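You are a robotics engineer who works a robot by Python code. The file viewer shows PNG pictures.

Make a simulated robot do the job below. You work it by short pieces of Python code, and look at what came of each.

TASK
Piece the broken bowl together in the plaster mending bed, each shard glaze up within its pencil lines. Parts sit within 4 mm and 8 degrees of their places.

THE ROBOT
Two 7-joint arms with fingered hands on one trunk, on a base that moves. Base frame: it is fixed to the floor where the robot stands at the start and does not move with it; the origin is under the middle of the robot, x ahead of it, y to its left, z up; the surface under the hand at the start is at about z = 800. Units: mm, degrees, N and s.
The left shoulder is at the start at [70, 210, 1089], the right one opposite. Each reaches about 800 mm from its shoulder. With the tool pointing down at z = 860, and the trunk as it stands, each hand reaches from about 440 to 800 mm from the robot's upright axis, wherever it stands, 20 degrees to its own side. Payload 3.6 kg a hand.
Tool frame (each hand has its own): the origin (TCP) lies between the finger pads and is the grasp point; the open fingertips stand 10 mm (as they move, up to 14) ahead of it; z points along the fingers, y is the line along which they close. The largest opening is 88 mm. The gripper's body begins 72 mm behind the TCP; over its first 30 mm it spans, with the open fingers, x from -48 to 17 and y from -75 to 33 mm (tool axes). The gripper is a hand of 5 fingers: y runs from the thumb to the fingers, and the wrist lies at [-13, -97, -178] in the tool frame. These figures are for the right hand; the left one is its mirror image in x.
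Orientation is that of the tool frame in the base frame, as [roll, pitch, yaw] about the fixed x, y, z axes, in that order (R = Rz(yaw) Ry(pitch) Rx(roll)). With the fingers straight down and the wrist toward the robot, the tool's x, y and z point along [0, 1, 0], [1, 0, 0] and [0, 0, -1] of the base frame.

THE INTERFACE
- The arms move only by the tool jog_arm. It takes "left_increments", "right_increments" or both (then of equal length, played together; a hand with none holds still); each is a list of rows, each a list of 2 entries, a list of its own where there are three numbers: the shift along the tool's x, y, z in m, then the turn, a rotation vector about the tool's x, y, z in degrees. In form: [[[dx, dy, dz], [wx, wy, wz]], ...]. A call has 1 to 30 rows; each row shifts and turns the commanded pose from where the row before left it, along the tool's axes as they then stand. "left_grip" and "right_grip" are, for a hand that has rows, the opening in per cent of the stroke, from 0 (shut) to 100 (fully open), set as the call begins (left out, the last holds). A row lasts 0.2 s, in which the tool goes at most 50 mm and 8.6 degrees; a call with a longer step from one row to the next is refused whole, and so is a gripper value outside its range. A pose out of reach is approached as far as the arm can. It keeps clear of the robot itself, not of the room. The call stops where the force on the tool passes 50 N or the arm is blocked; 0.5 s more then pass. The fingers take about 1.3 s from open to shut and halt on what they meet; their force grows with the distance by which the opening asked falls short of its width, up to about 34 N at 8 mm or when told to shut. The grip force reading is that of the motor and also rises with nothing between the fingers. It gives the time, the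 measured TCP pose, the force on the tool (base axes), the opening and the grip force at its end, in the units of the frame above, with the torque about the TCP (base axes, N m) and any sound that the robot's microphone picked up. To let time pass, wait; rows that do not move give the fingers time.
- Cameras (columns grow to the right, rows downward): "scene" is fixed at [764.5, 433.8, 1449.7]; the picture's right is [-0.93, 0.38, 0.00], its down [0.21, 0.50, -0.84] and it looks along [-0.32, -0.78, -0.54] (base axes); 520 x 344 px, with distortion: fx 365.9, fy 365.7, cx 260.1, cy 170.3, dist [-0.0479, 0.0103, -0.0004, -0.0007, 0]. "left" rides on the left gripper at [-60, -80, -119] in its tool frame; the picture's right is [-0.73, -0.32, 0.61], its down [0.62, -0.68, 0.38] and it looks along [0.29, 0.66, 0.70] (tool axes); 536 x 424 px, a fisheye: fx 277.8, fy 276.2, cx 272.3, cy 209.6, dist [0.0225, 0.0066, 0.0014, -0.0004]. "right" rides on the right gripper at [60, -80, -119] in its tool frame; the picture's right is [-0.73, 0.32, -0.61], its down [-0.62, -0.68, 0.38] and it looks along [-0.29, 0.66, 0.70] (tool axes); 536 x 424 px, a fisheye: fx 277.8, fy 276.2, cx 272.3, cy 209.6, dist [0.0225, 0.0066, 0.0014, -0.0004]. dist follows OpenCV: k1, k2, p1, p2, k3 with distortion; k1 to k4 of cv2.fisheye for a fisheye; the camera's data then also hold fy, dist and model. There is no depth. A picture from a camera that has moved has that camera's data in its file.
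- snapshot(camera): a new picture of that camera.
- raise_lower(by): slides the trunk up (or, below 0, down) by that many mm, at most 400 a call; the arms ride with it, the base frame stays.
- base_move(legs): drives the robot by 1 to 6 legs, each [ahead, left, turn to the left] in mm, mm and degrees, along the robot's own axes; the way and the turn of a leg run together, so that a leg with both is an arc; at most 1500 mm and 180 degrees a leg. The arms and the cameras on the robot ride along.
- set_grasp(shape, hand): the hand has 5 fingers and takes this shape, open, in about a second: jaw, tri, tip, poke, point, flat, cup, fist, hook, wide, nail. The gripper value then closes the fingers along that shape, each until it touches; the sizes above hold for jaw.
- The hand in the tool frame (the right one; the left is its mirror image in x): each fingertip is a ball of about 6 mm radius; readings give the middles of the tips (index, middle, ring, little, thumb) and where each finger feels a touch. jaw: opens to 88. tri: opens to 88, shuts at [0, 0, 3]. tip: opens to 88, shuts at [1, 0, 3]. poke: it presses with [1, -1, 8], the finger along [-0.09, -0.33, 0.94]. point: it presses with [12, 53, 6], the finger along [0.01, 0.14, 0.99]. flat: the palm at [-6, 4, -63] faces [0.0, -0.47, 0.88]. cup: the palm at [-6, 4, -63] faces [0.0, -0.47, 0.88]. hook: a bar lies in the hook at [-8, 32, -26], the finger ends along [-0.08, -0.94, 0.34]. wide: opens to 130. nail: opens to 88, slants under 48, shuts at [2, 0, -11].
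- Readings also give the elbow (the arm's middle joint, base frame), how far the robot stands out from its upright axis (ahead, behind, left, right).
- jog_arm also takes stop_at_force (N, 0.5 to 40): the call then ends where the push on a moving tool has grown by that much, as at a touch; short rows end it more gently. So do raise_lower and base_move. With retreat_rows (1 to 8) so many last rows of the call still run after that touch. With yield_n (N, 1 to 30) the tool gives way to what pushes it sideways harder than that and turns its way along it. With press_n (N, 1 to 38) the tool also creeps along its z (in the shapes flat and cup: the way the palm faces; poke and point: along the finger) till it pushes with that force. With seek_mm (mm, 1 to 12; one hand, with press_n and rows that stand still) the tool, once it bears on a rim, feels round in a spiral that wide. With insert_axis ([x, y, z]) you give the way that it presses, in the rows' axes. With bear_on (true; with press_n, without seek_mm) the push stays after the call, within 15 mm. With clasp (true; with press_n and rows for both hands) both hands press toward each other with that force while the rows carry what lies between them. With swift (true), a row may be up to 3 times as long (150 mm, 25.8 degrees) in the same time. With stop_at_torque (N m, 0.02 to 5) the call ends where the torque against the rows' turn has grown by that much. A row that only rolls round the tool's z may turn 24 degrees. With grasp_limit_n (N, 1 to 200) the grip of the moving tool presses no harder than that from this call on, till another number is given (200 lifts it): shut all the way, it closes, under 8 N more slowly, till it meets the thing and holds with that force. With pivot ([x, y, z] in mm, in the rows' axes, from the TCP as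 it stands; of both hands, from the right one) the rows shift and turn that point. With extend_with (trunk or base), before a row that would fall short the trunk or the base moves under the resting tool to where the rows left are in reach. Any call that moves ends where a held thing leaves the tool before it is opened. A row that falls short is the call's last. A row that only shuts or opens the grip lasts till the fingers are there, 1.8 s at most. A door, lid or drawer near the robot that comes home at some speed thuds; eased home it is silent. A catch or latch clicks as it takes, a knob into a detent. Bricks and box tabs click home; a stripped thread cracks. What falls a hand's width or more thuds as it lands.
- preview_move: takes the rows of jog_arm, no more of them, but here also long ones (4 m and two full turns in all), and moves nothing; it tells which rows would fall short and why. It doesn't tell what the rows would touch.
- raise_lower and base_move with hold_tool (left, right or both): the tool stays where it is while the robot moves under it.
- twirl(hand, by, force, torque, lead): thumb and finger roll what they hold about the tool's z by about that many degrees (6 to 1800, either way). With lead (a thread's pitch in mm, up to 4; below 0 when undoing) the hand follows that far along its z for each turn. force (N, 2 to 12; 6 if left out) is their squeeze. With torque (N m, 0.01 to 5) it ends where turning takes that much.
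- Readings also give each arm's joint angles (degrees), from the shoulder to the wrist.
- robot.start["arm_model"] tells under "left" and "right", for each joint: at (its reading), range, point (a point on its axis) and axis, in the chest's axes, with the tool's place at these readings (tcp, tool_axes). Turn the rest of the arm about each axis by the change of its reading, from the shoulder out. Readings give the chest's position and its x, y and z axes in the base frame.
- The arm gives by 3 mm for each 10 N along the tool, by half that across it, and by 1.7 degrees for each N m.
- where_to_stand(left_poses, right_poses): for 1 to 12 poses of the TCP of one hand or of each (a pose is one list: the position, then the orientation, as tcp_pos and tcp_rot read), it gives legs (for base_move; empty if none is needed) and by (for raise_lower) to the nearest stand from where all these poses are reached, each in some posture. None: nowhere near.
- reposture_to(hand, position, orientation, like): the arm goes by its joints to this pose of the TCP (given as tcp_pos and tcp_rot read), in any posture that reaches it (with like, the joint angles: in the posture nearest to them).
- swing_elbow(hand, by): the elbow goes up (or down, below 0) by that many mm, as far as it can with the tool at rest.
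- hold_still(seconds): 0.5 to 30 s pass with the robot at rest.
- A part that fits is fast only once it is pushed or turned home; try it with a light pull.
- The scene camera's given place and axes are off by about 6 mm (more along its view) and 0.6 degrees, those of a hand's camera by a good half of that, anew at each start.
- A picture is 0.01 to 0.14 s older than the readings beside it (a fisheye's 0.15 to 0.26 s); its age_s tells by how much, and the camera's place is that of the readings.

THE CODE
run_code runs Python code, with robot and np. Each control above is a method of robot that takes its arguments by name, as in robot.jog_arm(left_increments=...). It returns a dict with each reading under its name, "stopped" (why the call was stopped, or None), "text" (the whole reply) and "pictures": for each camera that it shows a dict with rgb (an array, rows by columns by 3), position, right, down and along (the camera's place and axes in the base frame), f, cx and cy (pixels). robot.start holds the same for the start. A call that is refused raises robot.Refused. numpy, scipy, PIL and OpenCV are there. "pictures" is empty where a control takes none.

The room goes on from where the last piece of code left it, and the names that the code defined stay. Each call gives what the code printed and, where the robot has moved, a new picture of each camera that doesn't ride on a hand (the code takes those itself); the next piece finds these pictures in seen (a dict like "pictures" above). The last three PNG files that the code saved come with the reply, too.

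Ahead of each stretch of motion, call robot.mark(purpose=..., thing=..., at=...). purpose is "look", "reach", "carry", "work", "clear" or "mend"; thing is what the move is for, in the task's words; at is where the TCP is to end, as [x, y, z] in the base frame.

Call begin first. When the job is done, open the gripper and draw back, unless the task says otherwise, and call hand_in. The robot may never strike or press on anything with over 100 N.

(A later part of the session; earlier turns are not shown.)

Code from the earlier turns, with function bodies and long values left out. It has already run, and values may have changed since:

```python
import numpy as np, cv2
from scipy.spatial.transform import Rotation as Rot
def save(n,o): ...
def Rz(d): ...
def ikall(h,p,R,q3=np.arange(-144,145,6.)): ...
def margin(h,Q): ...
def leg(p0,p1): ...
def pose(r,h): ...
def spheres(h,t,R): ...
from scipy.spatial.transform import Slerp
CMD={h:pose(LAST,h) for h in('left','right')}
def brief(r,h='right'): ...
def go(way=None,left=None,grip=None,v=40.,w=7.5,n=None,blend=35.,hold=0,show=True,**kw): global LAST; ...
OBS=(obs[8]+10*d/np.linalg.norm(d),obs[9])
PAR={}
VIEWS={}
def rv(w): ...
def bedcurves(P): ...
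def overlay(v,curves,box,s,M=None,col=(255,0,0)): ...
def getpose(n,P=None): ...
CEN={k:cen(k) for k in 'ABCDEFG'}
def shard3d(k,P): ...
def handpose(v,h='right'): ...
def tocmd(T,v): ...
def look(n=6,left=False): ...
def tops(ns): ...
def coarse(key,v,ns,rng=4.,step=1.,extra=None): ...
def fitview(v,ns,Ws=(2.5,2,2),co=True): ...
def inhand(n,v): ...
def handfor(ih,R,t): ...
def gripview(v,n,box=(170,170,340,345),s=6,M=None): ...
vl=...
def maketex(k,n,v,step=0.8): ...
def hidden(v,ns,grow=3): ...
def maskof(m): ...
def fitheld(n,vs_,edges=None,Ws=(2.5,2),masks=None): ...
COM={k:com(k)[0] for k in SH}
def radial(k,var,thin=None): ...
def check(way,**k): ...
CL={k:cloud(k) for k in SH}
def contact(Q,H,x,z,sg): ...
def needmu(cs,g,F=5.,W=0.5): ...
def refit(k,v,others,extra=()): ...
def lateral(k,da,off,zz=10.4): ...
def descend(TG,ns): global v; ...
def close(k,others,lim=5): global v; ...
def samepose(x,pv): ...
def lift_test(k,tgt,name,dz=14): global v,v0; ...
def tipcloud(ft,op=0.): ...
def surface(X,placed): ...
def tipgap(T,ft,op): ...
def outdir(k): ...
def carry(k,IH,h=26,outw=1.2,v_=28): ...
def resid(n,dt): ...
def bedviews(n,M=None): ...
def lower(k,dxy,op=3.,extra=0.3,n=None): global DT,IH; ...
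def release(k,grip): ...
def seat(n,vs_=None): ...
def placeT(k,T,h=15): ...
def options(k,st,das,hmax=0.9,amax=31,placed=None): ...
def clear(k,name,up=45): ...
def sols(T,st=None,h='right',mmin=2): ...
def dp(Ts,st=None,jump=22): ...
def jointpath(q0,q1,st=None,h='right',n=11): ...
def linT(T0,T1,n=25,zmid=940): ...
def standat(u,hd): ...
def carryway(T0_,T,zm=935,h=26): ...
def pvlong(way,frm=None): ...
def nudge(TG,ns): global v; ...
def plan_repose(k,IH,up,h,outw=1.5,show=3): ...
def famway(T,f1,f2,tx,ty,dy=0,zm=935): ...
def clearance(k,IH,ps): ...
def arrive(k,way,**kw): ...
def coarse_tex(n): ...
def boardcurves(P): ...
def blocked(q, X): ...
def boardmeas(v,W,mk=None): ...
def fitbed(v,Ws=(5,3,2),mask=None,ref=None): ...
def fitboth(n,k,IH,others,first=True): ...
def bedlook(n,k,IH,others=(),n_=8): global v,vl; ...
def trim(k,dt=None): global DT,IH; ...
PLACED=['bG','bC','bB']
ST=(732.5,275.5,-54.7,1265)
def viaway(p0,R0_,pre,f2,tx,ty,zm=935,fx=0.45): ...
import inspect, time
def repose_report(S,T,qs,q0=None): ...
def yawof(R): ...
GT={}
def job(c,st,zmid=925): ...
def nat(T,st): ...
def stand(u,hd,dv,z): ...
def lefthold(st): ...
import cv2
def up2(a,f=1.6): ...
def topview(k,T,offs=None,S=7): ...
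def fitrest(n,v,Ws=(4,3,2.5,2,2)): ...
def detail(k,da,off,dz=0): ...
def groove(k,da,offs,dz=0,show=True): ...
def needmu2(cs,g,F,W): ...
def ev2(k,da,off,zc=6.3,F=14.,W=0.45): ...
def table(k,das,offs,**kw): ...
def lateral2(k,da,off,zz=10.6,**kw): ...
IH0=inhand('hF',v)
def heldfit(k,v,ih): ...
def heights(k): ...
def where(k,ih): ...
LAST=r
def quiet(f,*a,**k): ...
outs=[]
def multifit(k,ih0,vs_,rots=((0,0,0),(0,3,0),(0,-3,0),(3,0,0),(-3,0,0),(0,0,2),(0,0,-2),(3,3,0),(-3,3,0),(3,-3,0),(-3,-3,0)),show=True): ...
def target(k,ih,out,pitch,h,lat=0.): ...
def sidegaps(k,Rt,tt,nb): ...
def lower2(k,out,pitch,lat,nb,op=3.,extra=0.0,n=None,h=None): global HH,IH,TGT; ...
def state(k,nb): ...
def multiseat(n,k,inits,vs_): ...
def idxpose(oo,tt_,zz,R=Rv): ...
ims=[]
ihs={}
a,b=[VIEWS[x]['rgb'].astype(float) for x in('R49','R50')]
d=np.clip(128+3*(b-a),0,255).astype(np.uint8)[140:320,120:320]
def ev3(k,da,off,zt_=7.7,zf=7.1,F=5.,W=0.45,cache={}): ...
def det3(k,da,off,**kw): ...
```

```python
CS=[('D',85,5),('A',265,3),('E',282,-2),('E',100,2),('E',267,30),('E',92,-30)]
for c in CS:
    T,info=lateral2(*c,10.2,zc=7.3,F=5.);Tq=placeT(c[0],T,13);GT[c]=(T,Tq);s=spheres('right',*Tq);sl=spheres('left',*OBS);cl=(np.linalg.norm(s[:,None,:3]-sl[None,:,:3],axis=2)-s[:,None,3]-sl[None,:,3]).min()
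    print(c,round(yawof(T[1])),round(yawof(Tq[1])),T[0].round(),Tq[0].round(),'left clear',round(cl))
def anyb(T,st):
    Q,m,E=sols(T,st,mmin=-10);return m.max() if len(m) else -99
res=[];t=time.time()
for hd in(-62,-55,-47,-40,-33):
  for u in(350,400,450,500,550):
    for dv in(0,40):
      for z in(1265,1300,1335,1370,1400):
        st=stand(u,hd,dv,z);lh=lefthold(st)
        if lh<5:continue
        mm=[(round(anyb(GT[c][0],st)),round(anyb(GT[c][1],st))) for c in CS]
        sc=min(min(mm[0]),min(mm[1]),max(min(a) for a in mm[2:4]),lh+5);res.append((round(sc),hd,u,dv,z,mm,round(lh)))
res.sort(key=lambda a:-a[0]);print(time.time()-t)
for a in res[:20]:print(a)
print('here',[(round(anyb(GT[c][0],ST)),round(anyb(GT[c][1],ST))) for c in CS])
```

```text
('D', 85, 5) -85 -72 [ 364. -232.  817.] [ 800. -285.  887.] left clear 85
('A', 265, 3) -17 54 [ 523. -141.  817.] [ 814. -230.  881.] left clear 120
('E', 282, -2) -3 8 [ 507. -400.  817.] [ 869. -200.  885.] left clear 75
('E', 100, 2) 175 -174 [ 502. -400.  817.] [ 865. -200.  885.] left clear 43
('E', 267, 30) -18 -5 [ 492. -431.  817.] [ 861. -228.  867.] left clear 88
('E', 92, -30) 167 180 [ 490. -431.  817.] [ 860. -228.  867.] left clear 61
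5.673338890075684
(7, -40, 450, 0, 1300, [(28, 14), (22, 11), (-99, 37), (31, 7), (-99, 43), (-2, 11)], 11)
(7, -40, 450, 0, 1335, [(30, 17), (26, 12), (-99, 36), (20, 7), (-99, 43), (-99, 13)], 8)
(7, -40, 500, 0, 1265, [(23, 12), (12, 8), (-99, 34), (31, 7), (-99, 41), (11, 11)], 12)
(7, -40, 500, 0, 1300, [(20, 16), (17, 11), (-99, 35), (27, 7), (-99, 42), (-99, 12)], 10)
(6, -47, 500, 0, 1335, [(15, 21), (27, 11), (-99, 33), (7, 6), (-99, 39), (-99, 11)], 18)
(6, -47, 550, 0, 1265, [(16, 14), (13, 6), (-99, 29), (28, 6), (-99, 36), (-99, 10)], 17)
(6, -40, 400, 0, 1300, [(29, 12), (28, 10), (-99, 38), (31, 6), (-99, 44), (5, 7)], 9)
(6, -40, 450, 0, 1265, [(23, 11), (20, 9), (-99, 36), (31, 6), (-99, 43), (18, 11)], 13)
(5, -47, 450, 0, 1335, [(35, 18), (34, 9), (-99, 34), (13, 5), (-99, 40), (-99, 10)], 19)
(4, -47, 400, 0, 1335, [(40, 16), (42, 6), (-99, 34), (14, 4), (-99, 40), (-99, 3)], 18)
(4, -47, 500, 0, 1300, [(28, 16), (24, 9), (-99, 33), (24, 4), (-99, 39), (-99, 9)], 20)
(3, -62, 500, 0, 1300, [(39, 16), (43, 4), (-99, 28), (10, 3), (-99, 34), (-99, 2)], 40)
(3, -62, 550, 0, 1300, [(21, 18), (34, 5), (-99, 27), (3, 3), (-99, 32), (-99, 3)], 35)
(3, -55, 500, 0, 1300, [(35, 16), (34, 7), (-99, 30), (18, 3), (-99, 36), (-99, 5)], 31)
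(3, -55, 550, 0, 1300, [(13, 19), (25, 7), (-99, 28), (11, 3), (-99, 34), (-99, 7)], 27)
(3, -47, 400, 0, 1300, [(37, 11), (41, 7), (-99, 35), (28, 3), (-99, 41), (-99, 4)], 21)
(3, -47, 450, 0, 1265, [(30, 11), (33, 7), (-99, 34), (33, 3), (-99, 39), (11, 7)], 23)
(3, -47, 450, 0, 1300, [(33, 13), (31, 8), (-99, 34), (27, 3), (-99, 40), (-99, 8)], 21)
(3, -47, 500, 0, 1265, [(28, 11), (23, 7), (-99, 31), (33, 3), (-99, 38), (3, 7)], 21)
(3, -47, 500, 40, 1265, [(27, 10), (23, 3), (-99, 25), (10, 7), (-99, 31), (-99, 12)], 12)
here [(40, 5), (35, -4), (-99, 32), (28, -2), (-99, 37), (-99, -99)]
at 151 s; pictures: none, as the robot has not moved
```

```python
res=[];t=time.time();ZS=(1120,1160,1200,1240,1280,1320,1360,1400)
for hd in(-54.7,-47,-40):
  for u in(345,400,450,500):
    tab=[];lh=[]
    for z in ZS:
        st=stand(u,hd,0,z);lh.append(lefthold(st));tab.append([min(anyb(GT[c][0],st),anyb(GT[c][1],st),lh[-1]+8) for c in CS])
    tab=np.array(tab);print(hd,u,[(int(tab[:,i].max()),ZS[tab[:,i].argmax()]) for i in range(len(CS))],'left',np.round(lh).astype(int).tolist())
for c in(('D',95,5),('D',265,-5),('A',85,-3),('A',275,3),('A',255,3)):
    print(c,lateral2(*c,10.2,zc=7.3,F=5.)[1])
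print('A');table('A',list(range(250,290,5))+list(range(75,110,5)),range(-16,17,4),zc=7.3,F=5.)
```

```text
-54.7 345 [(15, 1360), (-3, 1240), (18, 1160), (-2, 1280), (22, 1120), (-99, 1120)] left [30, 32, 33, 34, 33, 26, 14, -99]
-54.7 400 [(21, 1400), (2, 1280), (11, 1160), (0, 1320), (15, 1120), (-1, 1240)] left [33, 34, 36, 35, 35, 33, 29, 18]
-54.7 450 [(19, 1360), (4, 1320), (3, 1120), (3, 1320), (1, 1120), (2, 1240)] left [35, 35, 35, 34, 34, 32, 29, 25]
-54.7 500 [(17, 1320), (7, 1320), (-99, 1120), (3, 1320), (-99, 1120), (3, 1240)] left [32, 32, 32, 32, 31, 29, 27, 24]
-47 345 [(11, 1320), (2, 1240), (19, 1120), (3, 1320), (24, 1120), (-5, 1240)] left [24, 25, 24, 23, 17, 3, -99, -99]
-47 400 [(16, 1360), (6, 1320), (12, 1120), (3, 1320), (16, 1120), (3, 1280)] left [26, 26, 26, 25, 23, 20, 13, -99]
-47 450 [(19, 1360), (8, 1320), (3, 1120), (3, 1320), (4, 1120), (6, 1240)] left [25, 25, 25, 24, 22, 20, 17, 11]
-47 500 [(18, 1320), (11, 1360), (-99, 1120), (5, 1160), (-99, 1120), (7, 1160)] left [23, 23, 22, 21, 20, 19, 16, 12]
-40 345 [(4, 1120), (5, 1240), (19, 1160), (3, 1240), (21, 1120), (0, 1240)] left [13, 13, 11, 6, -99, -99, -99, -99]
-40 400 [(14, 1320), (10, 1320), (11, 1160), (7, 1320), (15, 1120), (7, 1280)] left [16, 16, 15, 14, 11, 6, -99, -99]
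-40 450 [(15, 1320), (12, 1360), (1, 1120), (7, 1320), (2, 1120), (11, 1280)] left [16, 16, 15, 14, 12, 10, 5, -99]
-40 500 [(14, 1280), (14, 1360), (-99, 1120), (11, 1200), (-99, 1120), (11, 1120)] left [14, 14, 13, 13, 11, 9, 6, 0]
('D', 95, 5) {'ang': array([16., 35., 29.]), 'wd': np.float64(61.6), 'h': array([0.74, 0.3 , 0.7 ]), 'r': array([76.2, 67.3, 75.8]), 'y': array([-36.8,  35.3,  36.8])}
('D', 265, -5) {'ang': array([ 5., 31., 31.]), 'wd': np.float64(61.7), 'h': array([0.7 , 0.78, 0.52]), 'r': array([75.2, 76.6, 67. ]), 'y': array([-36.9,  36.9,  33.9])}
('A', 85, -3) {'ang': array([16., 34., 36.]), 'wd': np.float64(66.4), 'h': array([0.39, 0.43, 0.  ]), 'r': array([63.7, 60.8, 77.5]), 'y': array([-39.2,  31.5,  39.2])}
('A', 275, 3) {'ang': array([ 7., 28., 27.]), 'wd': np.float64(64.5), 'h': array([0.48, 0.35, 0.39]), 'r': array([61.6, 76.1, 63.1]), 'y': array([-38.2,  38.2,  32.4])}
('A', 255, 3) {'ang': array([59., 41., 41.]), 'wd': np.float64(66.7), 'h': array([0.  , 0.39, 0.43]), 'r': array([77.7, 64.3, 52.2]), 'y': array([-39.3,  39.3,  38.8])}
A
          -16      -12       -8       -4        0        4        8       12       16
 250  48/0.91  46/0.65  36/0.43     -     59/0.43  63/0.43  63/0.43  30/0.48  31/0.48
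 255  50/0.61  31/0.39     -     52/0.43  57/0.43  60/0.43  61/0.43  24/0.48  26/0.43
 260     -        -     48/0.39  51/0.43  54/0.43  57/0.43  20/0.48  20/0.43  24/0.43
 265     -     42/0.39  45/0.39  50/0.39  49/0.43  17/0.48  19/0.43  19/0.43  23/0.43
 270     -     41/0.39  44/0.39  46/0.39  22/0.48  22/0.48  22/0.43  24/0.43  25/0.43
 275  35/0.70  39/0.35  42/0.39  27/0.48  27/0.48  27/0.43  26/0.43  29/0.43  29/0.43
 280  52/1.00  40/0.74  36/0.35  31/0.48  31/0.43  32/0.43  32/0.43  33/0.43  33/0.43
 285  38/1.00  47/1.00  25/0.74  32/0.43  38/0.43  36/0.43  38/0.43  38/0.43  36/0.43
  75  28/0.48  47/0.43  43/0.43  40/0.48  47/0.43  38/0.43  45/0.52  51/0.83     -   
  80  23/0.48  42/0.43  40/0.43  38/0.48  35/0.48  48/0.39  37/0.39  48/0.48  57/0.83
  85  20/0.43  18/0.48  37/0.43  35/0.43  33/0.43  30/0.48  47/0.35     -     54/0.48
  90  21/0.43  21/0.48  21/0.48  30/0.43  30/0.43  28/0.48  25/0.48  46/0.35     -   
  95  25/0.43  27/0.43  28/0.48  26/0.48  27/0.43  26/0.43  24/0.48  41/0.35     -   
 100  31/0.43  30/0.43  32/0.43  31/0.48  32/0.48  29/0.43  28/0.43  28/0.48     -   
 105  35/0.43  36/0.43  35/0.43  37/0.43  36/0.48  34/0.43  34/0.43  19/0.48  33/0.83
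at 151 s; pictures: none, as the robot has not moved
```

```python
for c in(('A',87,-13),('A',266,6),('A',105,12)):
    T,info=lateral2(*c,10.2,zc=7.3,F=5.);Tq=placeT(c[0],T,13);GT[c]=(T,Tq);print(c,info,round(yawof(T[1])),round(yawof(Tq[1])))
    for st0 in(ST,stand(400,-43,0,0),stand(420,-43,0,0)):
        print('  ',np.round(st0[:3]),[(z,round(anyb(T,st0[:3]+(z,))),round(anyb(Tq,st0[:3]+(z,)))) for z in(1160,1200,1240,1280,1320,1360)])
for st0 in(stand(400,-43,0,0),stand(420,-43,0,0)):
    print([round(lefthold(st0[:3]+(z,))) for z in(1160,1200,1240,1280,1320,1360)])
    for c in(CS[0],CS[2],CS[4]):print('  ',c,[(z,round(anyb(GT[c][0],st0[:3]+(z,))),round(anyb(GT[c][1],st0[:3]+(z,)))) for z in(1120,1160,1200,1240,1280,1320,1360)])
Q,m,E=sols(GT[('A',266,6)][1],stand(400,-43,0,1320),mmin=-5)
for q,mm,e in list(zip(Q,m,E))[::2]:print(q.round(),round(mm),e.round())
```

```text
('A', 87, -13) {'ang': array([18., 18., 19.]), 'wd': np.float64(57.3), 'h': array([0.43, 0.39, 0.43]), 'r': array([56. , 51.7, 63.3]), 'y': array([-34.7,  31.8,  34.7])} 165 -124
   [732. 276. -55.] [(1160, 15, -9), (1200, 7, -7), (1240, 7, -5), (1280, 7, -4), (1320, 11, -2), (1360, 15, -1)]
   [786. 262. -43.] [(1160, 11, -3), (1200, 16, -3), (1240, 22, -8), (1280, 17, -4), (1320, 21, -1), (1360, 26, 3)]
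   [805. 258. -43.] [(1160, 11, -1), (1200, 17, -1), (1240, 23, -7), (1280, 22, -5), (1320, 23, -1), (1360, 27, 3)]
('A', 266, 6) {'ang': array([15., 19., 18.]), 'wd': np.float64(60.7), 'h': array([0.48, 0.39, 0.43]), 'r': array([63.7, 67.8, 55.5]), 'y': array([-36.4,  36.4,  33. ])} -16 54
   [732. 276. -55.] [(1160, 20, -6), (1200, 25, -5), (1240, 31, -5), (1280, 38, -7), (1320, 46, -99), (1360, 55, -99)]
   [786. 262. -43.] [(1160, 29, 5), (1200, 34, 3), (1240, 36, 6), (1280, 35, 7), (1320, 35, 7), (1360, 38, 7)]
   [805. 258. -43.] [(1160, 30, 7), (1200, 34, 3), (1240, 32, 6), (1280, 31, 7), (1320, 32, 9), (1360, 35, 8)]
('A', 105, 12) {'ang': array([16., 20., 19.]), 'wd': np.float64(76.8), 'h': array([0.48, 0.43, 0.  ]), 'r': array([89.7, 63.1, 78.5]), 'y': array([-44.4,  41.3,  44.4])} -177 -109
   [732. 276. -55.] [(1160, 5, 0), (1200, 3, 1), (1240, 3, 3), (1280, 3, 3), (1320, 7, 4), (1360, 11, 6)]
   [786. 262. -43.] [(1160, 1, 2), (1200, 7, 5), (1240, 14, -2), (1280, 11, -1), (1320, 16, 3), (1360, 20, 4)]
   [805. 258. -43.] [(1160, 2, 3), (1200, 8, 6), (1240, 15, 0), (1280, 14, -2), (1320, 18, 2), (1360, 22, 4)]
[20, 20, 18, 16, 12, -3]
   ('D', 85, 5) [(1120, 28, 4), (1160, 31, 6), (1200, 31, 4), (1240, 30, -2), (1280, 29, 11), (1320, 33, 14), (1360, 37, 17)]
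   ('E', 282, -2) [(1120, 12, 30), (1160, 12, 30), (1200, 10, 33), (1240, -99, 35), (1280, -99, 36), (1320, -99, 36), (1360, -99, 35)]
   ('E', 267, 30) [(1120, 16, 31), (1160, 15, 32), (1200, 0, 38), (1240, -99, 41), (1280, -99, 42), (1320, -99, 43), (1360, -99, 41)]
[20, 20, 18, 17, 13, 8]
   ('D', 85, 5) [(1120, 29, 5), (1160, 28, 6), (1200, 27, 4), (1240, 27, -1), (1280, 28, 11), (1320, 32, 14), (1360, 33, 19)]
   ('E', 282, -2) [(1120, 8, 33), (1160, 8, 29), (1200, 5, 32), (1240, -99, 35), (1280, -99, 36), (1320, -99, 36), (1360, -99, 35)]
   ('E', 267, 30) [(1120, 12, 36), (1160, 8, 32), (1200, -99, 38), (1240, -99, 41), (1280, -99, 42), (1320, -99, 43), (1360, -99, 41)]
[  80.   43. -144.   61.  159.  -72. -106.] 3 [ 723. -237. 1256.]
[  77.   46. -136.   61.  152.  -74. -103.] 7 [ 710. -236. 1248.]
[  73.   48. -128.   61.  146.  -75. -100.] 6 [ 699. -234. 1240.]
[  69.   50. -120.   61.  140.  -77.  -97.] 4 [ 690. -232. 1231.]
[  65.   51. -112.   61.  135.  -79.  -95.] 2 [ 681. -229. 1222.]
[  61.   52. -104.   61.  130.  -81.  -93.] 0 [ 674. -225. 1214.]
[ 57.  52. -96.  61. 125. -83. -91.] -2 [ 668. -221. 1204.]
[ 53.  52. -88.  61. 121. -86. -90.] -5 [ 663. -217. 1195.]
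[  80.   43. -144.   61.  -21.   72.   74.] 3 [ 723. -237. 1256.]
[  77.   46. -136.   61.  -28.   74.   77.] 7 [ 710. -236. 1248.]
[  73.   48. -128.   61.  -34.   75.   80.] 6 [ 699. -234. 1240.]
[  69.   50. -120.   61.  -40.   77.   83.] 4 [ 690. -232. 1231.]
[  65.   51. -112.   61.  -45.   79.   85.] 2 [ 681. -229. 1222.]
[  61.   52. -104.   61.  -50.   81.   87.] 0 [ 674. -225. 1214.]
[ 57.  52. -96.  61. -55.  83.  89.] -2 [ 668. -221. 1204.]
[ 53.  52. -88.  61. -59.  86.  90.] -5 [ 663. -217. 1195.]
at 151 s; pictures: none, as the robot has not moved
```

```python
K='D';TG,info=lateral2('D',85,5,10.2,zc=7.3,F=5.);print(TG[0],info)
for da in(82,85,88):print(da,[(off,int(ev3('D',da,off)[0].max())) for off in range(1,13,2)])
pre=(TG[0]+[0,0,30],TG[1]);p0,R0_=CMD['right']
way=viaway(p0,R0_,pre,0.5,0,0,zm=915);way=[way[0],(pre[0]+[15,0,22],pre[1]),pre]
st2=stand(410,-43,0,1322);lg=leg((735.2,278.2,-54.7),st2[:3]);print(st2,lg)
if check(way):
    robot.mark(purpose='reach',thing='narrow wall shard',at=[float(a) for a in TG[0]])
    r=go(way,grip=92,hold=1)
    v=look();M=fitview(v,['tD','tA','tE']);save('a.png',up2(VIEWS[v]['rgb'],2));print(LAST['text'][-420:])
```

```text
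[ 364.05 -231.82  816.72] {'ang': array([8., 9., 8.]), 'wd': np.float64(62.0), 'h': array([0.74, 0.61, 0.74]), 'r': array([70.8, 69.8, 81. ]), 'y': array([-37. ,  35.5,  37. ])}
82 [(1, 40), (3, 24), (5, 12), (7, 13), (9, 12), (11, 14)]
85 [(1, 28), (3, 15), (5, 9), (7, 10), (9, 11), (11, 11)]
88 [(1, 33), (3, 27), (5, 14), (7, 10), (9, 10), (11, 13)]
(np.float64(795.5437641404862), np.float64(260.0436651424468), -43, 1322) [53.47255068093144, 33.54901646160027, 11.700000000000005]
every row is in reach
right meas-cmd [-1.5  1.1  0.6] [ 0.02 -0.2   0.1 ]
t 153.8 stopped None {'right_tcp_pos': [362.6, -230.7, 847.3], 'right_tcp_rot': [179.7, -0.2, 5.5], 'right_contact_force': [0.5, 0.5, 0.5], 'right_wrist_torque': [-0.03, 0.03, 0.0], 'right_gripper_width': 80.9, 'right_finger_force': 0.0, 'right_shape': 'tri', 'right_fingertips': [[6.5, 43.7, 3.7], [-6.7, 46.5, 2.9], [-20.6, -6.2, -46.0], [-29.8, -7.2, -52.4], [0.0, -47.1, 2.0]], 'right_joint angles': [83.5, 117.0, -137.5, 101.1, -3.7, -10.5, 97.8], 'right_elbow': [298.0, 37.9, 1259.1], "right joints allow a turn about the tool's z of": [150.0, -360.0], 'chest position': [730.7, 275.7, 1267.0]}
R57 rms 0.52 n 255 [ 1.25  1.72  1.84 -0.05 -0.16  0.03]
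joint angles: [83.5, 117.0, -137.5, 101.1, -3.7, -10.5, 97.8]
right_elbow: [298.0, 37.9, 1259.1]
right joints allow a turn about the tool's z of: [150.0, -360.0]
trunk travel left (down, up): [-803.0, 137.0]
robot x, y, heading: [735.2, 278.2, -54.7]
stands out: [635.0, 267.0, 325.0, 652.0]
chest position: [730.7, 275.7, 1267.0]
chest axes: [[0.578, -0.8161, -0.0018], [0.8161, 0.578, 0.0017], [-0.0003, -0.0025, 1.0]]
at 154 s; pictures: scene, a.png
```

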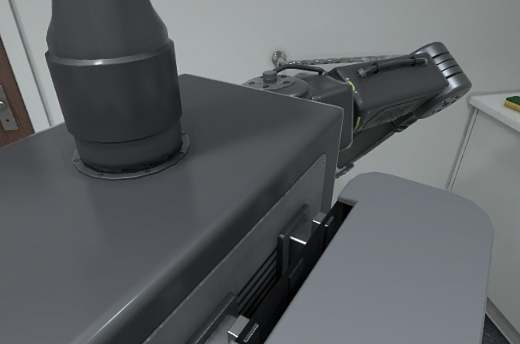

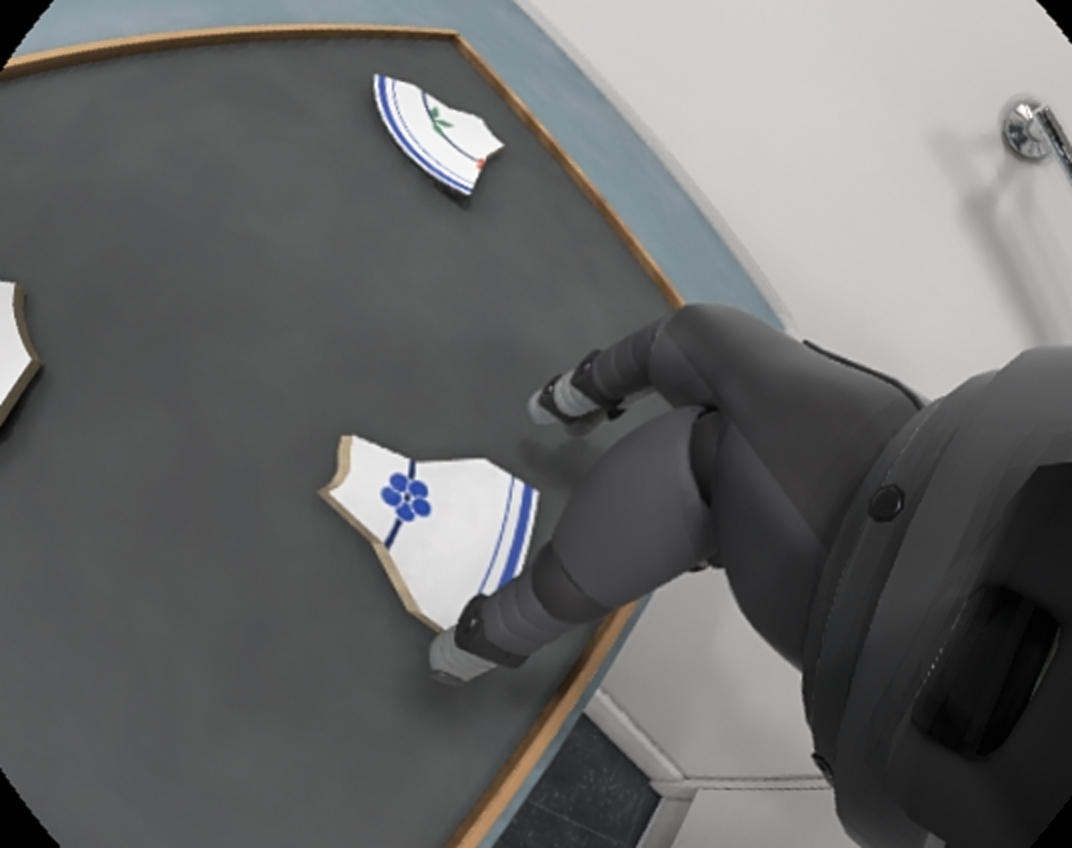

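```python
refit('D',v,['tA','tE']);maketex('D','tD',v);vD=v
r=robot.base_move(legs=[lg],hold_tool='both');LAST=r;print(r['stopped']);brief(r)
if not r['stopped']:
    r=robot.raise_lower(by=55,hold_tool='both');LAST=r;brief(r)
print(r['text'])
for h in('left','right'):print(h,(pose(r,h)[0]-CMD[h][0]).round(1));CMD[h]=pose(r,h)
```

```text
refit tD 0.48 [ 0.45  0.04  0.09  0.58  0.35 -0.1 ] [ 1.62  1.68  1.47 -0.1  -0.15 -0.01]
None
t 156.6 stopped None {'right_tcp_pos': [365.6, -235.9, 846.7], 'right_tcp_rot': [179.9, -0.2, 5.9], 'right_contact_force': [-0.3, -0.1, -0.1], 'right_wrist_torque': [-0.03, 0.01, 0.04], 'right_gripper_width': 80.9, 'right_finger_force': 0.2, 'right_shape': 'tri', 'right_fingertips': [[6.5, 43.7, 3.7], [-6.7, 46.5, 2.9], [-20.6, -6.2, -46.0], [-29.8, -7.2, -52.4], [0.0, -47.1, 2.0]], 'right_joint angles': [87.7, 137.8, -140.3, 87.2, -6.0, 8.1, 92.0], 'right_elbow': [395.8, 40.5, 1250.4], 'chest position': [791.6, 255.0, 1265.4]}
t 158.5 stopped None {'right_tcp_pos': [365.6, -236.1, 846.5], 'right_tcp_rot': [179.9, -0.2, 5.9], 'right_contact_force': [-0.4, -0.5, 0.0], 'right_wrist_torque': [0.02, -0.01, 0.03], 'right_gripper_width': 80.9, 'right_finger_force': 0.1, 'right_shape': 'tri', 'right_fingertips': [[6.5, 43.7, 3.7], [-6.7, 46.5, 2.9], [-20.6, -6.2, -46.0], [-29.8, -7.2, -52.4], [0.0, -47.1, 2.0]], 'right_joint angles': [103.8, 140.0, -146.7, 77.1, -29.4, 10.6, 106.2], 'right_elbow': [403.4, 48.2, 1244.3], 'chest position': [791.6, 256.0, 1321.1]}
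time: 158.5
left_tcp_pos: [1019.8, -207.3, 947.9]
left_tcp_rot: [-149.1, 31.7, 30.7]
left_contact_force: [-0.3, 0.0, -0.6]
left_wrist_torque: [-0.02, -0.01, -0.01]
left_gripper_width: 87.8
left_finger_force: 0.1
left_shape: jaw
left_fingertips: [[-5.0, 49.4, 2.1], [8.6, 49.7, 2.5], [22.3, 50.6, -0.5], [36.2, 47.5, -15.7], [-0.3, -50.2, 0.4]]
left_joint angles: [69.2, -8.1, -98.8, 45.2, 105.4, -48.3, 28.2]
left_elbow: [1143.2, 124.9, 1212.6]
right_tcp_pos: [365.6, -236.1, 846.5]
right_tcp_rot: [179.9, -0.2, 5.9]
right_contact_force: [-0.4, -0.5, 0.0]
right_wrist_torque: [0.02, -0.01, 0.03]
right_gripper_width: 80.9
right_finger_force: 0.1
right_shape: tri
right_fingertips: [[6.5, 43.7, 3.7], [-6.7, 46.5, 2.9], [-20.6, -6.2, -46.0], [-29.8, -7.2, -52.4], [0.0, -47.1, 2.0]]
right_joint angles: [103.8, 140.0, -146.7, 77.1, -29.4, 10.6, 106.2]
right_elbow: [403.4, 48.2, 1244.3]
trunk travel left (down, up): [-856.0, 84.0]
robot x, y, heading: [793.2, 259.5, -42.6]
stands out: [579.0, 267.0, 268.0, 706.0]
chest position: [791.6, 256.0, 1321.1]
chest axes: [[0.7351, -0.6779, -0.0011], [0.6779, 0.7351, 0.0021], [-0.0007, -0.0023, 1.0]]
left [ 2.  -0.4  2. ]
right [ 1.5 -4.3 -0.2]
at 158 s; pictures: scene
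```

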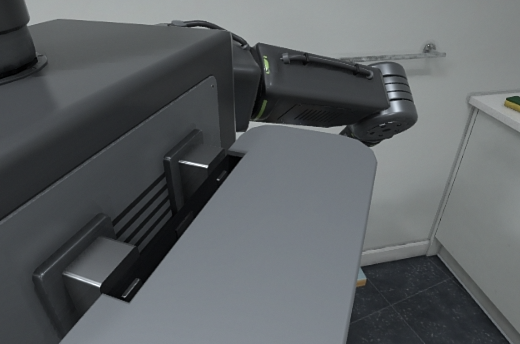

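```python
ST=(791.6,256.0,-42.6,1321.)
v=look(left=True);pl=vl;vl='L'+v[1:]
PAR['v_'+v][:]=0;coarse('v_'+v,v,['tD','tA','tE'],rng=7,step=1.);M=fitview(v,['tD','tA','tE'],co=False,Ws=(3,2.5,2,2));refit('D',v,['tA','tE'],extra=[vD])
PAR['v_'+vl]=PAR['v_'+pl].copy();coarse('v_'+vl,vl,['bC','bB','bF'],rng=7,step=1.)
for W in((4,3,2),(2.5,2)):Ml=fitbed(vl,W,mask=maskof(hidden(vl,PLACED)),ref=(list(PLACED),hidden(vl,[])))
OBS=CMD['left']
cu={**bedcurves(PAR),**tops(PLACED)};cu.pop('bot');cu.pop('top');cu={k:x for k,x in cu.items() if k[1] not in('bin','bout')}
save('b.png',overlay(vl,cu,(310,100,500,310),5,Ml));save('a.png',gripview(v,'tD',(140,180,340,380),4.5,M))
TG,info=lateral2('D',85,7,10.2,zc=7.3,F=5.);print(TG[0],info);Tq=placeT('D',TG,13);GT['D']=(TG,Tq)
c=tocmd(TG,v);Tp=(Tq[0]+[0,0,15],Tq[1]);pvlong([c,(c[0]+[0,0,14],c[1])]+carryway((c[0]+[0,0,14],c[1]),Tp,zm=925)+[Tq])
for a in (job('D',ST) or [])[:3]:print(a)
Q,m,E=sols(Tq);print([(q.round().tolist(),round(mm)) for q,mm in zip(Q,m)][::3])
```

```text
R58 rms 0.47 n 229 [-1.63  0.4  -0.39 -0.07  0.07  0.02]
refit tD 0.46 [ 0.02  0.02  0.04  0.05  0.05 -0.01] [-1.61  0.4  -0.39 -0.07  0.07  0.01]
L58 bed rms 0.13 n 109 [1011, 919, 1117, 185] [-0.05 -1.32 -1.24 -0.17 -0.   -0.01]
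L58 bed rms 0.13 n 109 [1011, 919, 1117, 185] [-0.05 -1.32 -1.24 -0.17 -0.   -0.01]
[ 362.55 -232.    816.72] {'ang': array([ 9., 10., 10.]), 'wd': np.float64(62.4), 'h': array([0.61, 0.7 , 0.83]), 'r': array([72.7, 71.2, 82.5]), 'y': array([-37.2,  35.7,  37.2])}
right hand would fall short: row 5, 6, 7, 8 (row 5: joint 3, 6 at its end (1 is at the shoulder); short by 29.0 mm and 3.0 degrees; another posture of the arm reaches the last pose; with extend_with the robot looks for a place from which the rows are in reach)
(np.float64(10.9), array([-34.,  15.,  76.,  70.,  67., -52., -53.]), array([-10.,  -6.,  16., 112., -39., -66.,   6.]), array([ 515.,   84., 1077.]), array([ 698.,   91., 1015.]))
(np.float64(10.9), array([-31.,  14.,  80.,  70.,  63., -55., -55.]), array([-10.,  -6.,  16., 112., -39., -66.,   6.]), array([ 526.,   78., 1069.]), array([ 698.,   91., 1015.]))
(np.float64(10.9), array([-21.,  13.,  92.,  70.,  53., -63., -61.]), array([-10.,  -6.,  16., 112., -39., -66.,   6.]), array([ 557.,   54., 1049.]), array([ 698.,   91., 1015.]))
[([-13.0, 10.0, 4.0, 112.0, -33.0, -76.0, 21.0], 5), ([-10.0, -6.0, 16.0, 112.0, -39.0, -66.0, 6.0], 15), ([-12.0, 5.0, 8.0, 112.0, 145.0, 73.0, -164.0], 8)]
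at 158 s; pictures: scene, b.png, a.png
```

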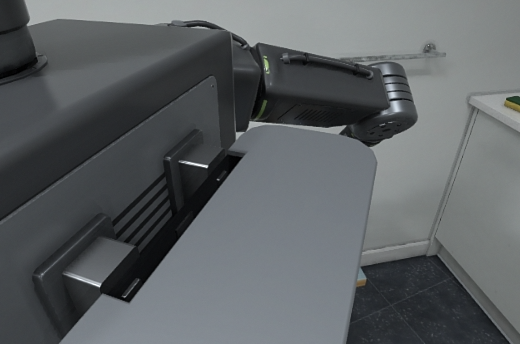

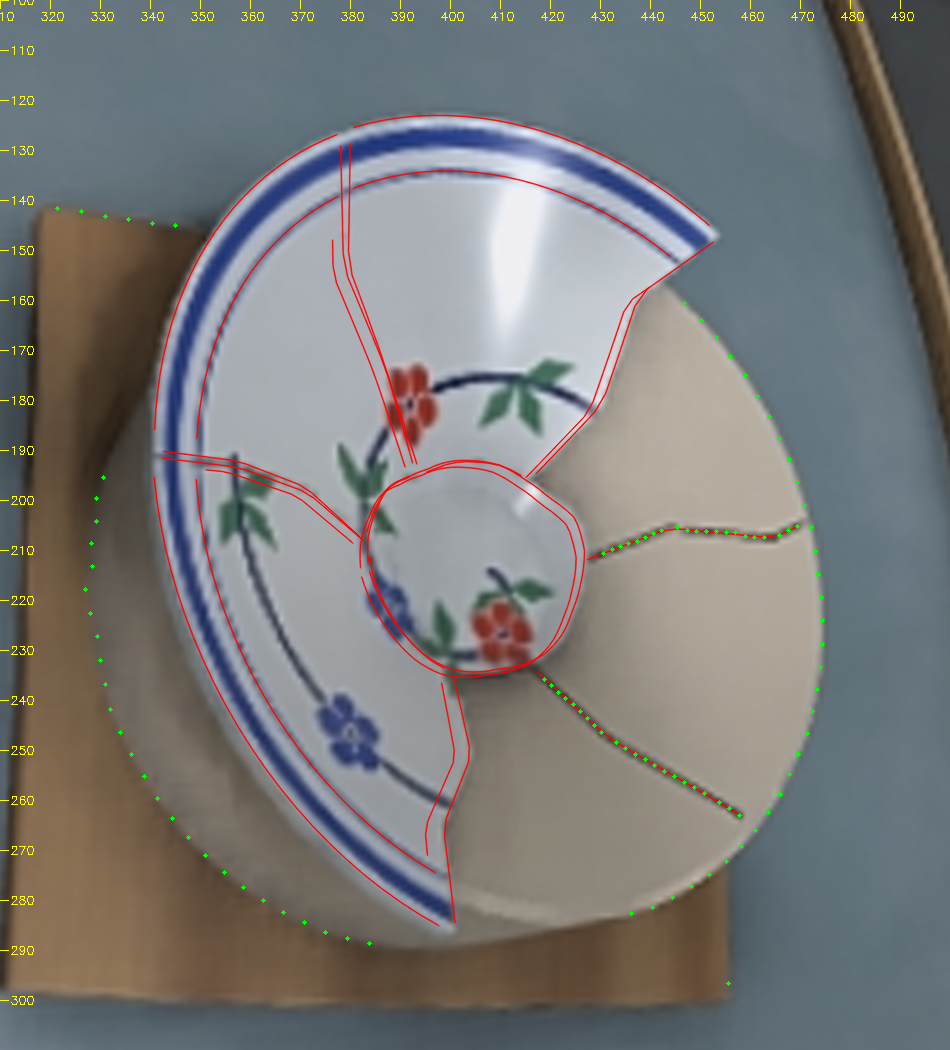

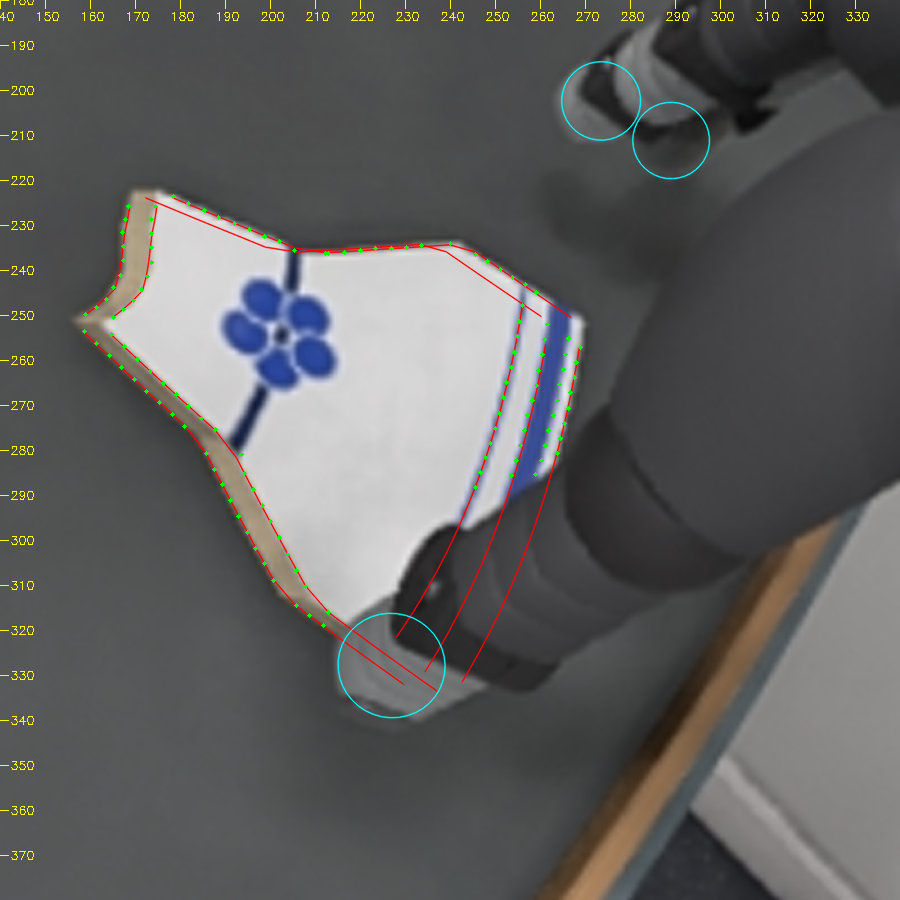

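```python
Rb=Rz(ST[2]);cc=np.array([ST[0],ST[1],ST[3]]);T=CMD['right']
Q,E=ikall('right',Rb.T@(T[0]-cc),Rb.T@T[1],np.arange(-144,145,12.));m=margin('right',Q);E=E@Rb.T+cc
for q,mm,e in zip(Q,m,E):
    if mm>-15:print(q.round(),round(mm),e.round())
Q,m,E=sols(Tq,mmin=-8);print()
for q,mm,e in zip(Q,m,E):print(q.round(),round(mm),e.round())
```

```text
[  26.   85. -144.   77.  -65.  -55. -148.] 3 [ 492. -166. 1274.]
[  15.   86. -132.   77.  -66.  -54. -148.] 15 [ 488. -163. 1277.]
[   4.   87. -120.   77.  -67.  -54. -149.] 23 [ 486. -160. 1278.]
[  -7.   87. -108.   77.  -68.  -53. -149.] 23 [ 484. -159. 1280.]
[ -18.   87.  -96.   77.  -68.  -52. -149.] 23 [ 482. -157. 1281.]
[ -29.   87.  -84.   77.  -69.  -52. -150.] 22 [ 480. -155. 1282.]
[ -41.   87.  -72.   77.  -69.  -51. -150.] 22 [ 478. -153. 1283.]
[ -52.   87.  -60.   77.  -70.  -51. -150.] 14 [ 476. -151. 1284.]
[ -63.   86.  -48.   77.  -71.  -50. -150.] 3 [ 474. -149. 1286.]
[ -73.   85.  -36.   77.  -72.  -49. -151.] -7 [ 470. -145. 1287.]
[-73.  37.  36.  77. 131. -13. -58.] -7 [ 406.   56. 1231.]
[-63.  27.  48.  77.  98. -26. -41.] 3 [ 427.   90. 1183.]
[-52.  20.  60.  77.  82. -39. -41.] 14 [ 458.  103. 1137.]
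[-41.  15.  72.  77.  70. -51. -46.] 25 [ 494.   99. 1096.]
[-29.  13.  84.  77.  59. -61. -52.] 20 [ 531.   79. 1065.]
[-18.  13.  96.  77.  48. -71. -59.] 10 [ 566.   47. 1045.]
[ -7.  15. 108.  77.  36. -79. -68.] 2 [ 596.    5. 1036.]
[  4.  20. 120.  77.  22. -84. -79.] -3 [ 618.  -44. 1042.]
[ 15.  27. 132.  77.   7. -88. -92.] -7 [ 629.  -96. 1064.]
[  26.   37.  144.   77.   -9.  -88. -106.] -7 [ 625. -145. 1102.]
[  26.   85. -144.   77.  115.   56.   32.] 3 [ 492. -166. 1274.]
[  15.   86. -132.   77.  114.   54.   32.] 15 [ 488. -163. 1277.]
[   4.   87. -120.   77.  113.   54.   31.] 27 [ 486. -160. 1278.]
[  -7.   87. -108.   77.  112.   53.   31.] 28 [ 484. -159. 1280.]
[-18.  87. -96.  77. 112.  52.  31.] 29 [ 482. -157. 1281.]
[-29.  87. -84.  77. 111.  52.  30.] 29 [ 480. -155. 1282.]
[-41.  87. -72.  77. 111.  51.  30.] 25 [ 478. -153. 1283.]
[-52.  87. -60.  77. 110.  51.  30.] 14 [ 476. -151. 1284.]
[-63.  86. -48.  77. 109.  50.  30.] 3 [ 474. -149. 1286.]
[-73.  85. -36.  77. 108.  49.  29.] -7 [ 470. -145. 1287.]
[-73.  37.  36.  77. -49.  13. 122.] -7 [ 406.   56. 1231.]
[-63.  27.  48.  77. -82.  26. 139.] 3 [ 427.   90. 1183.]
[-52.  20.  60.  77. -98.  39. 139.] 14 [ 458.  103. 1137.]
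[ -41.   15.   72.   77. -110.   51.  134.] 25 [ 494.   99. 1096.]
[ -29.   13.   84.   77. -121.   61.  128.] 20 [ 531.   79. 1065.]
[ -18.   13.   96.   77. -132.   71.  121.] 10 [ 566.   47. 1045.]
[  -7.   15.  108.   77. -144.   79.  112.] 2 [ 596.    5. 1036.]
[   4.   20.  120.   77. -157.   84.  101.] -3 [ 618.  -44. 1042.]
[  15.   27.  132.   77. -173.   88.   88.] -9 [ 629.  -96. 1064.]
[ 26.  37. 144.  77. 171.  88.  74.] -7 [ 625. -145. 1102.]
[ 107.  143. -144.   77.  131.  -13.  -58.] 3 [ 406.   56. 1231.]
[ 117.  153. -132.   77.   98.  -26.  -41.] -6 [ 427.   90. 1183.]
[ 128.  160. -120.   77.   82.  -39.  -41.] -13 [ 458.  103. 1137.]
[ 173.   93.   72.   77.  -68.  -53. -149.] -3 [ 484. -159. 1280.]
[ 162.   93.   84.   77.  -68.  -52. -149.] 8 [ 482. -157. 1281.]
[ 151.   93.   96.   77.  -69.  -52. -150.] 19 [ 480. -155. 1282.]
[ 139.   93.  108.   77.  -69.  -51. -150.] 22 [ 478. -153. 1283.]
[ 128.   93.  120.   77.  -70.  -51. -150.] 22 [ 476. -151. 1284.]
[ 117.   94.  132.   77.  -71.  -50. -150.] 15 [ 474. -149. 1286.]
[ 107.   95.  144.   77.  -72.  -49. -151.] 3 [ 470. -145. 1287.]
[ 107.  143. -144.   77.  -49.   13.  122.] 3 [ 406.   56. 1231.]
[ 117.  153. -132.   77.  -82.   26.  139.] -6 [ 427.   90. 1183.]
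[ 128.  160. -120.   77.  -98.   39.  139.] -13 [ 458.  103. 1137.]
[173.  93.  72.  77. 112.  53.  31.] -3 [ 484. -159. 1280.]
[162.  93.  84.  77. 112.  52.  31.] 8 [ 482. -157. 1281.]
[151.  93.  96.  77. 111.  52.  30.] 19 [ 480. -155. 1282.]
[139.  93. 108.  77. 111.  51.  30.] 30 [ 478. -153. 1283.]
[128.  93. 120.  77. 110.  51.  30.] 27 [ 476. -151. 1284.]
[117.  94. 132.  77. 109.  50.  30.] 15 [ 474. -149. 1286.]
[107.  95. 144.  77. 108.  49.  29.] 3 [ 470. -145. 1287.]

[  83.   51. -144.  112.   26.  -84.  114.] -3 [ 694. -248. 1276.]
[  81.   53. -140.  112.   24.  -85.  111.] -4 [ 683. -247. 1269.]
[  78.   55. -136.  112.   23.  -86.  109.] -5 [ 673. -245. 1262.]
[  75.   57. -132.  112.   22.  -87.  107.] -6 [ 664. -242. 1256.]
[  72.   58. -128.  112.   20.  -88.  105.] -7 [ 656. -240. 1250.]
[  69.   59. -124.  112.   19.  -88.  103.] -7 [ 649. -237. 1244.]
[  66.   60. -120.  112.   18.  -89.  101.] -8 [ 642. -234. 1238.]
[-10.  36. -16. 112. -19. -88.  45.] -7 [ 571.  -59. 1067.]
[-11.  31. -12. 112. -22. -87.  41.] -6 [ 578.  -41. 1056.]
[-12.  26.  -8. 112. -25. -85.  36.] -4 [ 588.  -21. 1046.]
[-13.  21.  -4. 112. -28. -82.  31.] -1 [ 600.   -0. 1036.]
[-13.  16.   0. 112. -30. -80.  26.] 1 [ 615.   20. 1028.]
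[-13.  10.   4. 112. -33. -76.  21.] 5 [ 633.   41. 1021.]
[-12.   5.   8. 112. -35. -73.  16.] 8 [ 653.   59. 1017.]
[-11.  -1.  12. 112. -37. -70.  11.] 11 [ 675.   76. 1015.]
[-10.  -6.  16. 112. -39. -66.   6.] 15 [ 698.   91. 1015.]
[ -8. -11.  20. 112. -41. -63.   2.] 12 [ 720.  103. 1018.]
[  81.  -30.  140.  112.   30.  -28. -154.] -7 [ 990.  -25. 1256.]
[  83.  -27.  144.  112.   34.  -31. -161.] -4 [ 987.  -41. 1267.]
[  83.   51. -144.  112. -154.   84.  -66.] -3 [ 694. -248. 1276.]
[  81.   53. -140.  112. -156.   85.  -69.] -4 [ 683. -247. 1269.]
[  78.   55. -136.  112. -157.   86.  -71.] -5 [ 673. -245. 1262.]
[  75.   57. -132.  112. -158.   87.  -73.] -6 [ 664. -242. 1256.]
[  72.   58. -128.  112. -160.   88.  -75.] -7 [ 656. -240. 1250.]
[  69.   59. -124.  112. -161.   88.  -77.] -7 [ 649. -237. 1244.]
[  66.   60. -120.  112. -162.   89.  -79.] -8 [ 642. -234. 1238.]
[ -10.   36.  -16.  112.  161.   88. -135.] -7 [ 571.  -59. 1067.]
[ -11.   31.  -12.  112.  158.   87. -139.] -6 [ 578.  -41. 1056.]
[ -12.   26.   -8.  112.  155.   85. -144.] -4 [ 588.  -21. 1046.]
[ -13.   21.   -4.  112.  152.   82. -149.] -1 [ 600.   -0. 1036.]
[ -13.   16.    0.  112.  150.   80. -154.] 1 [ 615.   20. 1028.]
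[ -13.   10.    4.  112.  147.   76. -159.] 5 [ 633.   41. 1021.]
[ -12.    5.    8.  112.  145.   73. -164.] 8 [ 653.   59. 1017.]
[ -11.   -1.   12.  112.  143.   70. -169.] 3 [ 675.   76. 1015.]
[ -10.   -6.   16.  112.  141.   66. -174.] -2 [ 698.   91. 1015.]
[  -8.  -11.   20.  112.  139.   63. -178.] -6 [ 720.  103. 1018.]
[  81.  -30.  140.  112. -150.   28.   26.] -7 [ 990.  -25. 1256.]
[  83.  -27.  144.  112. -146.   31.   19.] -4 [ 987.  -41. 1267.]
at 158 s; pictures: none, as the robot has not moved
```

```python
def hi(T,st):
    Q,m,E=sols(T,st,mmin=-20);ok=Q[:,2]<-90
    if not ok.any():return -99
    Q=Q[ok];mm=np.minimum(np.minimum(81-np.abs(Q[:,5]),(147-np.abs(Q[:,2]))*3),margin('right',Q)*3);return round(mm.max())
R,t=getpose('tD');ihD=(TG[1].T@R,TG[1].T@(t-TG[0]))
for z in(1321,1350,1375,1400):
    st=ST[:3]+(z,);print(z,'pick',round(anyb(TG,st)),'left',round(lefthold(st)),[(p_,[hi(handfor(ihD,*target('D',ihD,2,p_,h)),st) for h in(13,28,50)]) for p_ in(0,4,8,14)])
TA=GT[('A',266,6)];R,t=getpose('tA');ihA=(TA[0][1].T@R,TA[0][1].T@(t-TA[0][0]))
for z in(1321,1350,1375,1400):
    st=ST[:3]+(z,);print('A',z,'pick',round(anyb(TA[0],st)),[(p_,[hi(handfor(ihA,*target('A',ihA,2,p_,h)),st) for h in(13,28,50)]) for p_ in(0,4,8)])
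```

```text
1321 pick 32 left 14 [(0, [-8, -12, -17]), (4, [1, -2, -7]), (8, [4, 3, 1]), (14, [9, 8, 7])]
1350 pick 35 left 10 [(0, [0, -4, -10]), (4, [3, 2, 0]), (8, [6, 5, 3]), (14, [11, 10, 9])]
1375 pick 32 left -2 [(0, [2, 1, -3]), (4, [5, 4, 2]), (8, [8, 7, 5]), (14, [13, 11, 10])]
1400 pick 22 left -99 [(0, [5, 3, 1]), (4, [7, 6, 4]), (8, [10, 9, 7]), (14, [15, 13, 12])]
A 1321 pick 33 [(0, [10, 10, 9]), (4, [14, 14, 13]), (8, [18, 18, 17])]
A 1350 pick 35 [(0, [10, 10, 10]), (4, [14, 14, 14]), (8, [19, 19, 18])]
A 1375 pick 37 [(0, [9, 9, 10]), (4, [13, 14, 14]), (8, [18, 19, 19])]
A 1400 pick 38 [(0, [5, 8, 9]), (4, [11, 13, 14]), (8, [17, 18, 19])]
at 158 s; pictures: none, as the robot has not moved
```

```python
c=tocmd(TG,v);cl_=(c[0]+[0,0,14],c[1])
def cway(P0,T,zm=922,zmid=905,t1=0.45,t2=0.8):
    p0,R0_=P0;mid=Slerp([0,1],Rot.from_matrix([R0_,T[1]]));d=np.linalg.norm(T[0][:2]-p0[:2]);f=lambda s,z,a:(np.r_[p0[:2]+s*(T[0]-p0)[:2],z],mid(a).as_matrix())
    return [f(0.5,zmid,t1),f(1-45/d,zm,t2),T]
for dz in(50,70,80):
  for p_ in(0,3):
    Ta=handfor(ihD,*target('D',ihD,2,p_,28));Tb=handfor(ihD,*target('D',ihD,2,p_,12))
    w=cway((cl_[0]+[0,0,dz],cl_[1]),Ta,zm=925,zmid=910)+[Tb];w=[(p-[0,0,dz],R) for p,R in w];print(dz,p_,end=' ');pvlong([c,cl_]+w)
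```

```text
50 0 right hand would fall short: row 3, 4, 5, 6 (row 3: joint 2, 7 at its end (1 is at the shoulder); short by 171.0 mm and 12.0 degrees; another posture of the arm reaches the last pose; with extend_with the robot looks for a place from which the rows are in reach)
50 3 right hand would fall short: row 3, 4, 5, 6 (row 3: joint 2, 7 at its end (1 is at the shoulder); short by 170.0 mm and 11.0 degrees; another posture of the arm reaches the last pose; with extend_with the robot looks for a place from which the rows are in reach)
70 0 right hand would fall short: row 3, 4, 5, 6 (row 3: joint 2, 3, 7 at its end (1 is at the shoulder); short by 169.0 mm and 12.0 degrees; another posture of the arm reaches the last pose; with extend_with the robot looks for a place from which the rows are in reach)
70 3 right hand would fall short: row 3, 4, 5, 6 (row 3: joint 2, 3, 7 at its end (1 is at the shoulder); short by 167.0 mm and 11.0 degrees; another posture of the arm reaches the last pose; with extend_with the robot looks for a place from which the rows are in reach)
80 0 right hand would fall short: row 3, 4, 5, 6 (row 3: joint 2, 3, 7 at its end (1 is at the shoulder); short by 168.0 mm and 12.0 degrees; another posture of the arm reaches the last pose; with extend_with the robot looks for a place from which the rows are in reach)
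80 3 right hand would fall short: row 3, 4, 5, 6 (row 3: joint 2, 3, 7 at its end (1 is at the shoulder); short by 164.0 mm and 10.0 degrees; another posture of the arm reaches the last pose; with extend_with the robot looks for a place from which the rows are in reach)
at 158 s; pictures: scene
```

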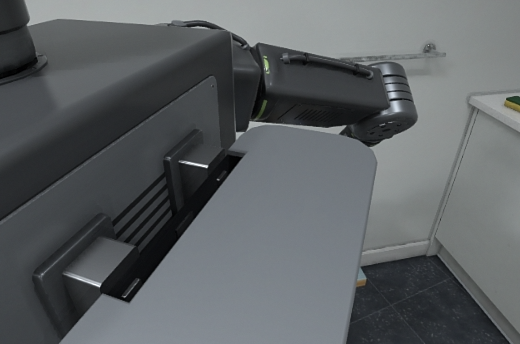

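```python
def cway2(P0,T,z1=50,zmid=915,zm=925,t1=0.4,t2=0.7):
    p0,R0_=P0;mid=Slerp([0,1],Rot.from_matrix([R0_,T[1]]));d=np.linalg.norm(T[0][:2]-p0[:2]);f=lambda s,z,a:(np.r_[p0[:2]+s*(T[0]-p0)[:2],z],mid(a).as_matrix())
    return [f(0.06,p0[2]+z1,0.05),f(0.5,zmid,t1),f(1-45/d,zm,t2),T]
for pa in(8,12,16):
    Ta=handfor(ihD,*target('D',ihD,3,pa,28));w=[c,cl_]+cway2(cl_,Ta);print('arrive pitch',pa,end=' ');ok=pvlong(w)
    if ok:
        for dz,p_ in((0,8),(0,6),(32,5),(32,3),(70,2),(70,0)):
            Tb=handfor(ihD,*target('D',ihD,2,p_,12));print('   ',dz,p_,end=' ');pvlong(w+[(Ta[0]-[0,0,dz],Ta[1]),(Tb[0]-[0,0,dz],Tb[1])])
        break
```

```text
arrive pitch 8 every row is in reach
    0 8 every row is in reach
    0 6 every row is in reach
    32 5 every row is in reach
    32 3 every row is in reach
    70 2 every row is in reach
    70 0 every row is in reach
at 158 s; pictures: scene
```

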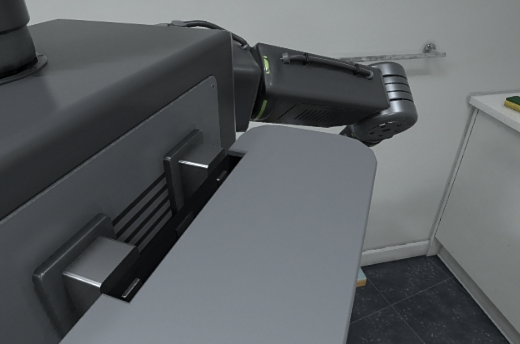

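```python
TG,info=lateral2('D',85,7,10.6,zc=7.3,F=5.)
robot.mark(purpose='reach',thing='narrow wall shard',at=[float(a) for a in TG[0]])
err=descend(TG,['tD','tA','tE'])
save('a.png',gripview(v,'tD',(140,180,340,380),4.5,None));save('b.png',topview('D',handpose(v)))
```

```text
right meas-cmd [ 1.9 -0.2  0.4] [-0.17 -0.21 -0.08]
t 159.8 stopped None {'right_tcp_pos': [364.8, -232.4, 817.8], 'right_tcp_rot': [179.7, -0.3, 5.4], 'right_contact_force': [0.3, 0.4, 0.2], 'right_wrist_torque': [-0.03, 0.02, 0.06], 'right_gripper_width': 80.9, 'right_finger_force': 0.1, 'right_shape': 'tri', 'right_fingertips': [[6.5, 43.7, 3.7], [-6.7, 46.5, 2.9], [-20.6, -6.2, -46.0], [-29.8, -7.2, -52.4], [0.0, -47.1, 2.0]], 'right_joint angles': [112.3, 143.6, -146.7, 71.4, -43.9, 14.0, 113.4], 'right_elbow': [414.0, 53.7, 1209.6], "right joints allow a turn about the tool's z of": [0.0, -60.0], 'chest position': [791.8, 254.1, 1320.5]}
R59 rms 0.57 n 181 [-0.13  0.98  1.24 -0.01 -0.01 -0.08]
hand-target (tool axes) [ 0.98  0.96 -1.96] [-0.01 -0.23 -0.02] z over tray [12.56]
at 160 s; pictures: scene, a.png, b.png
```

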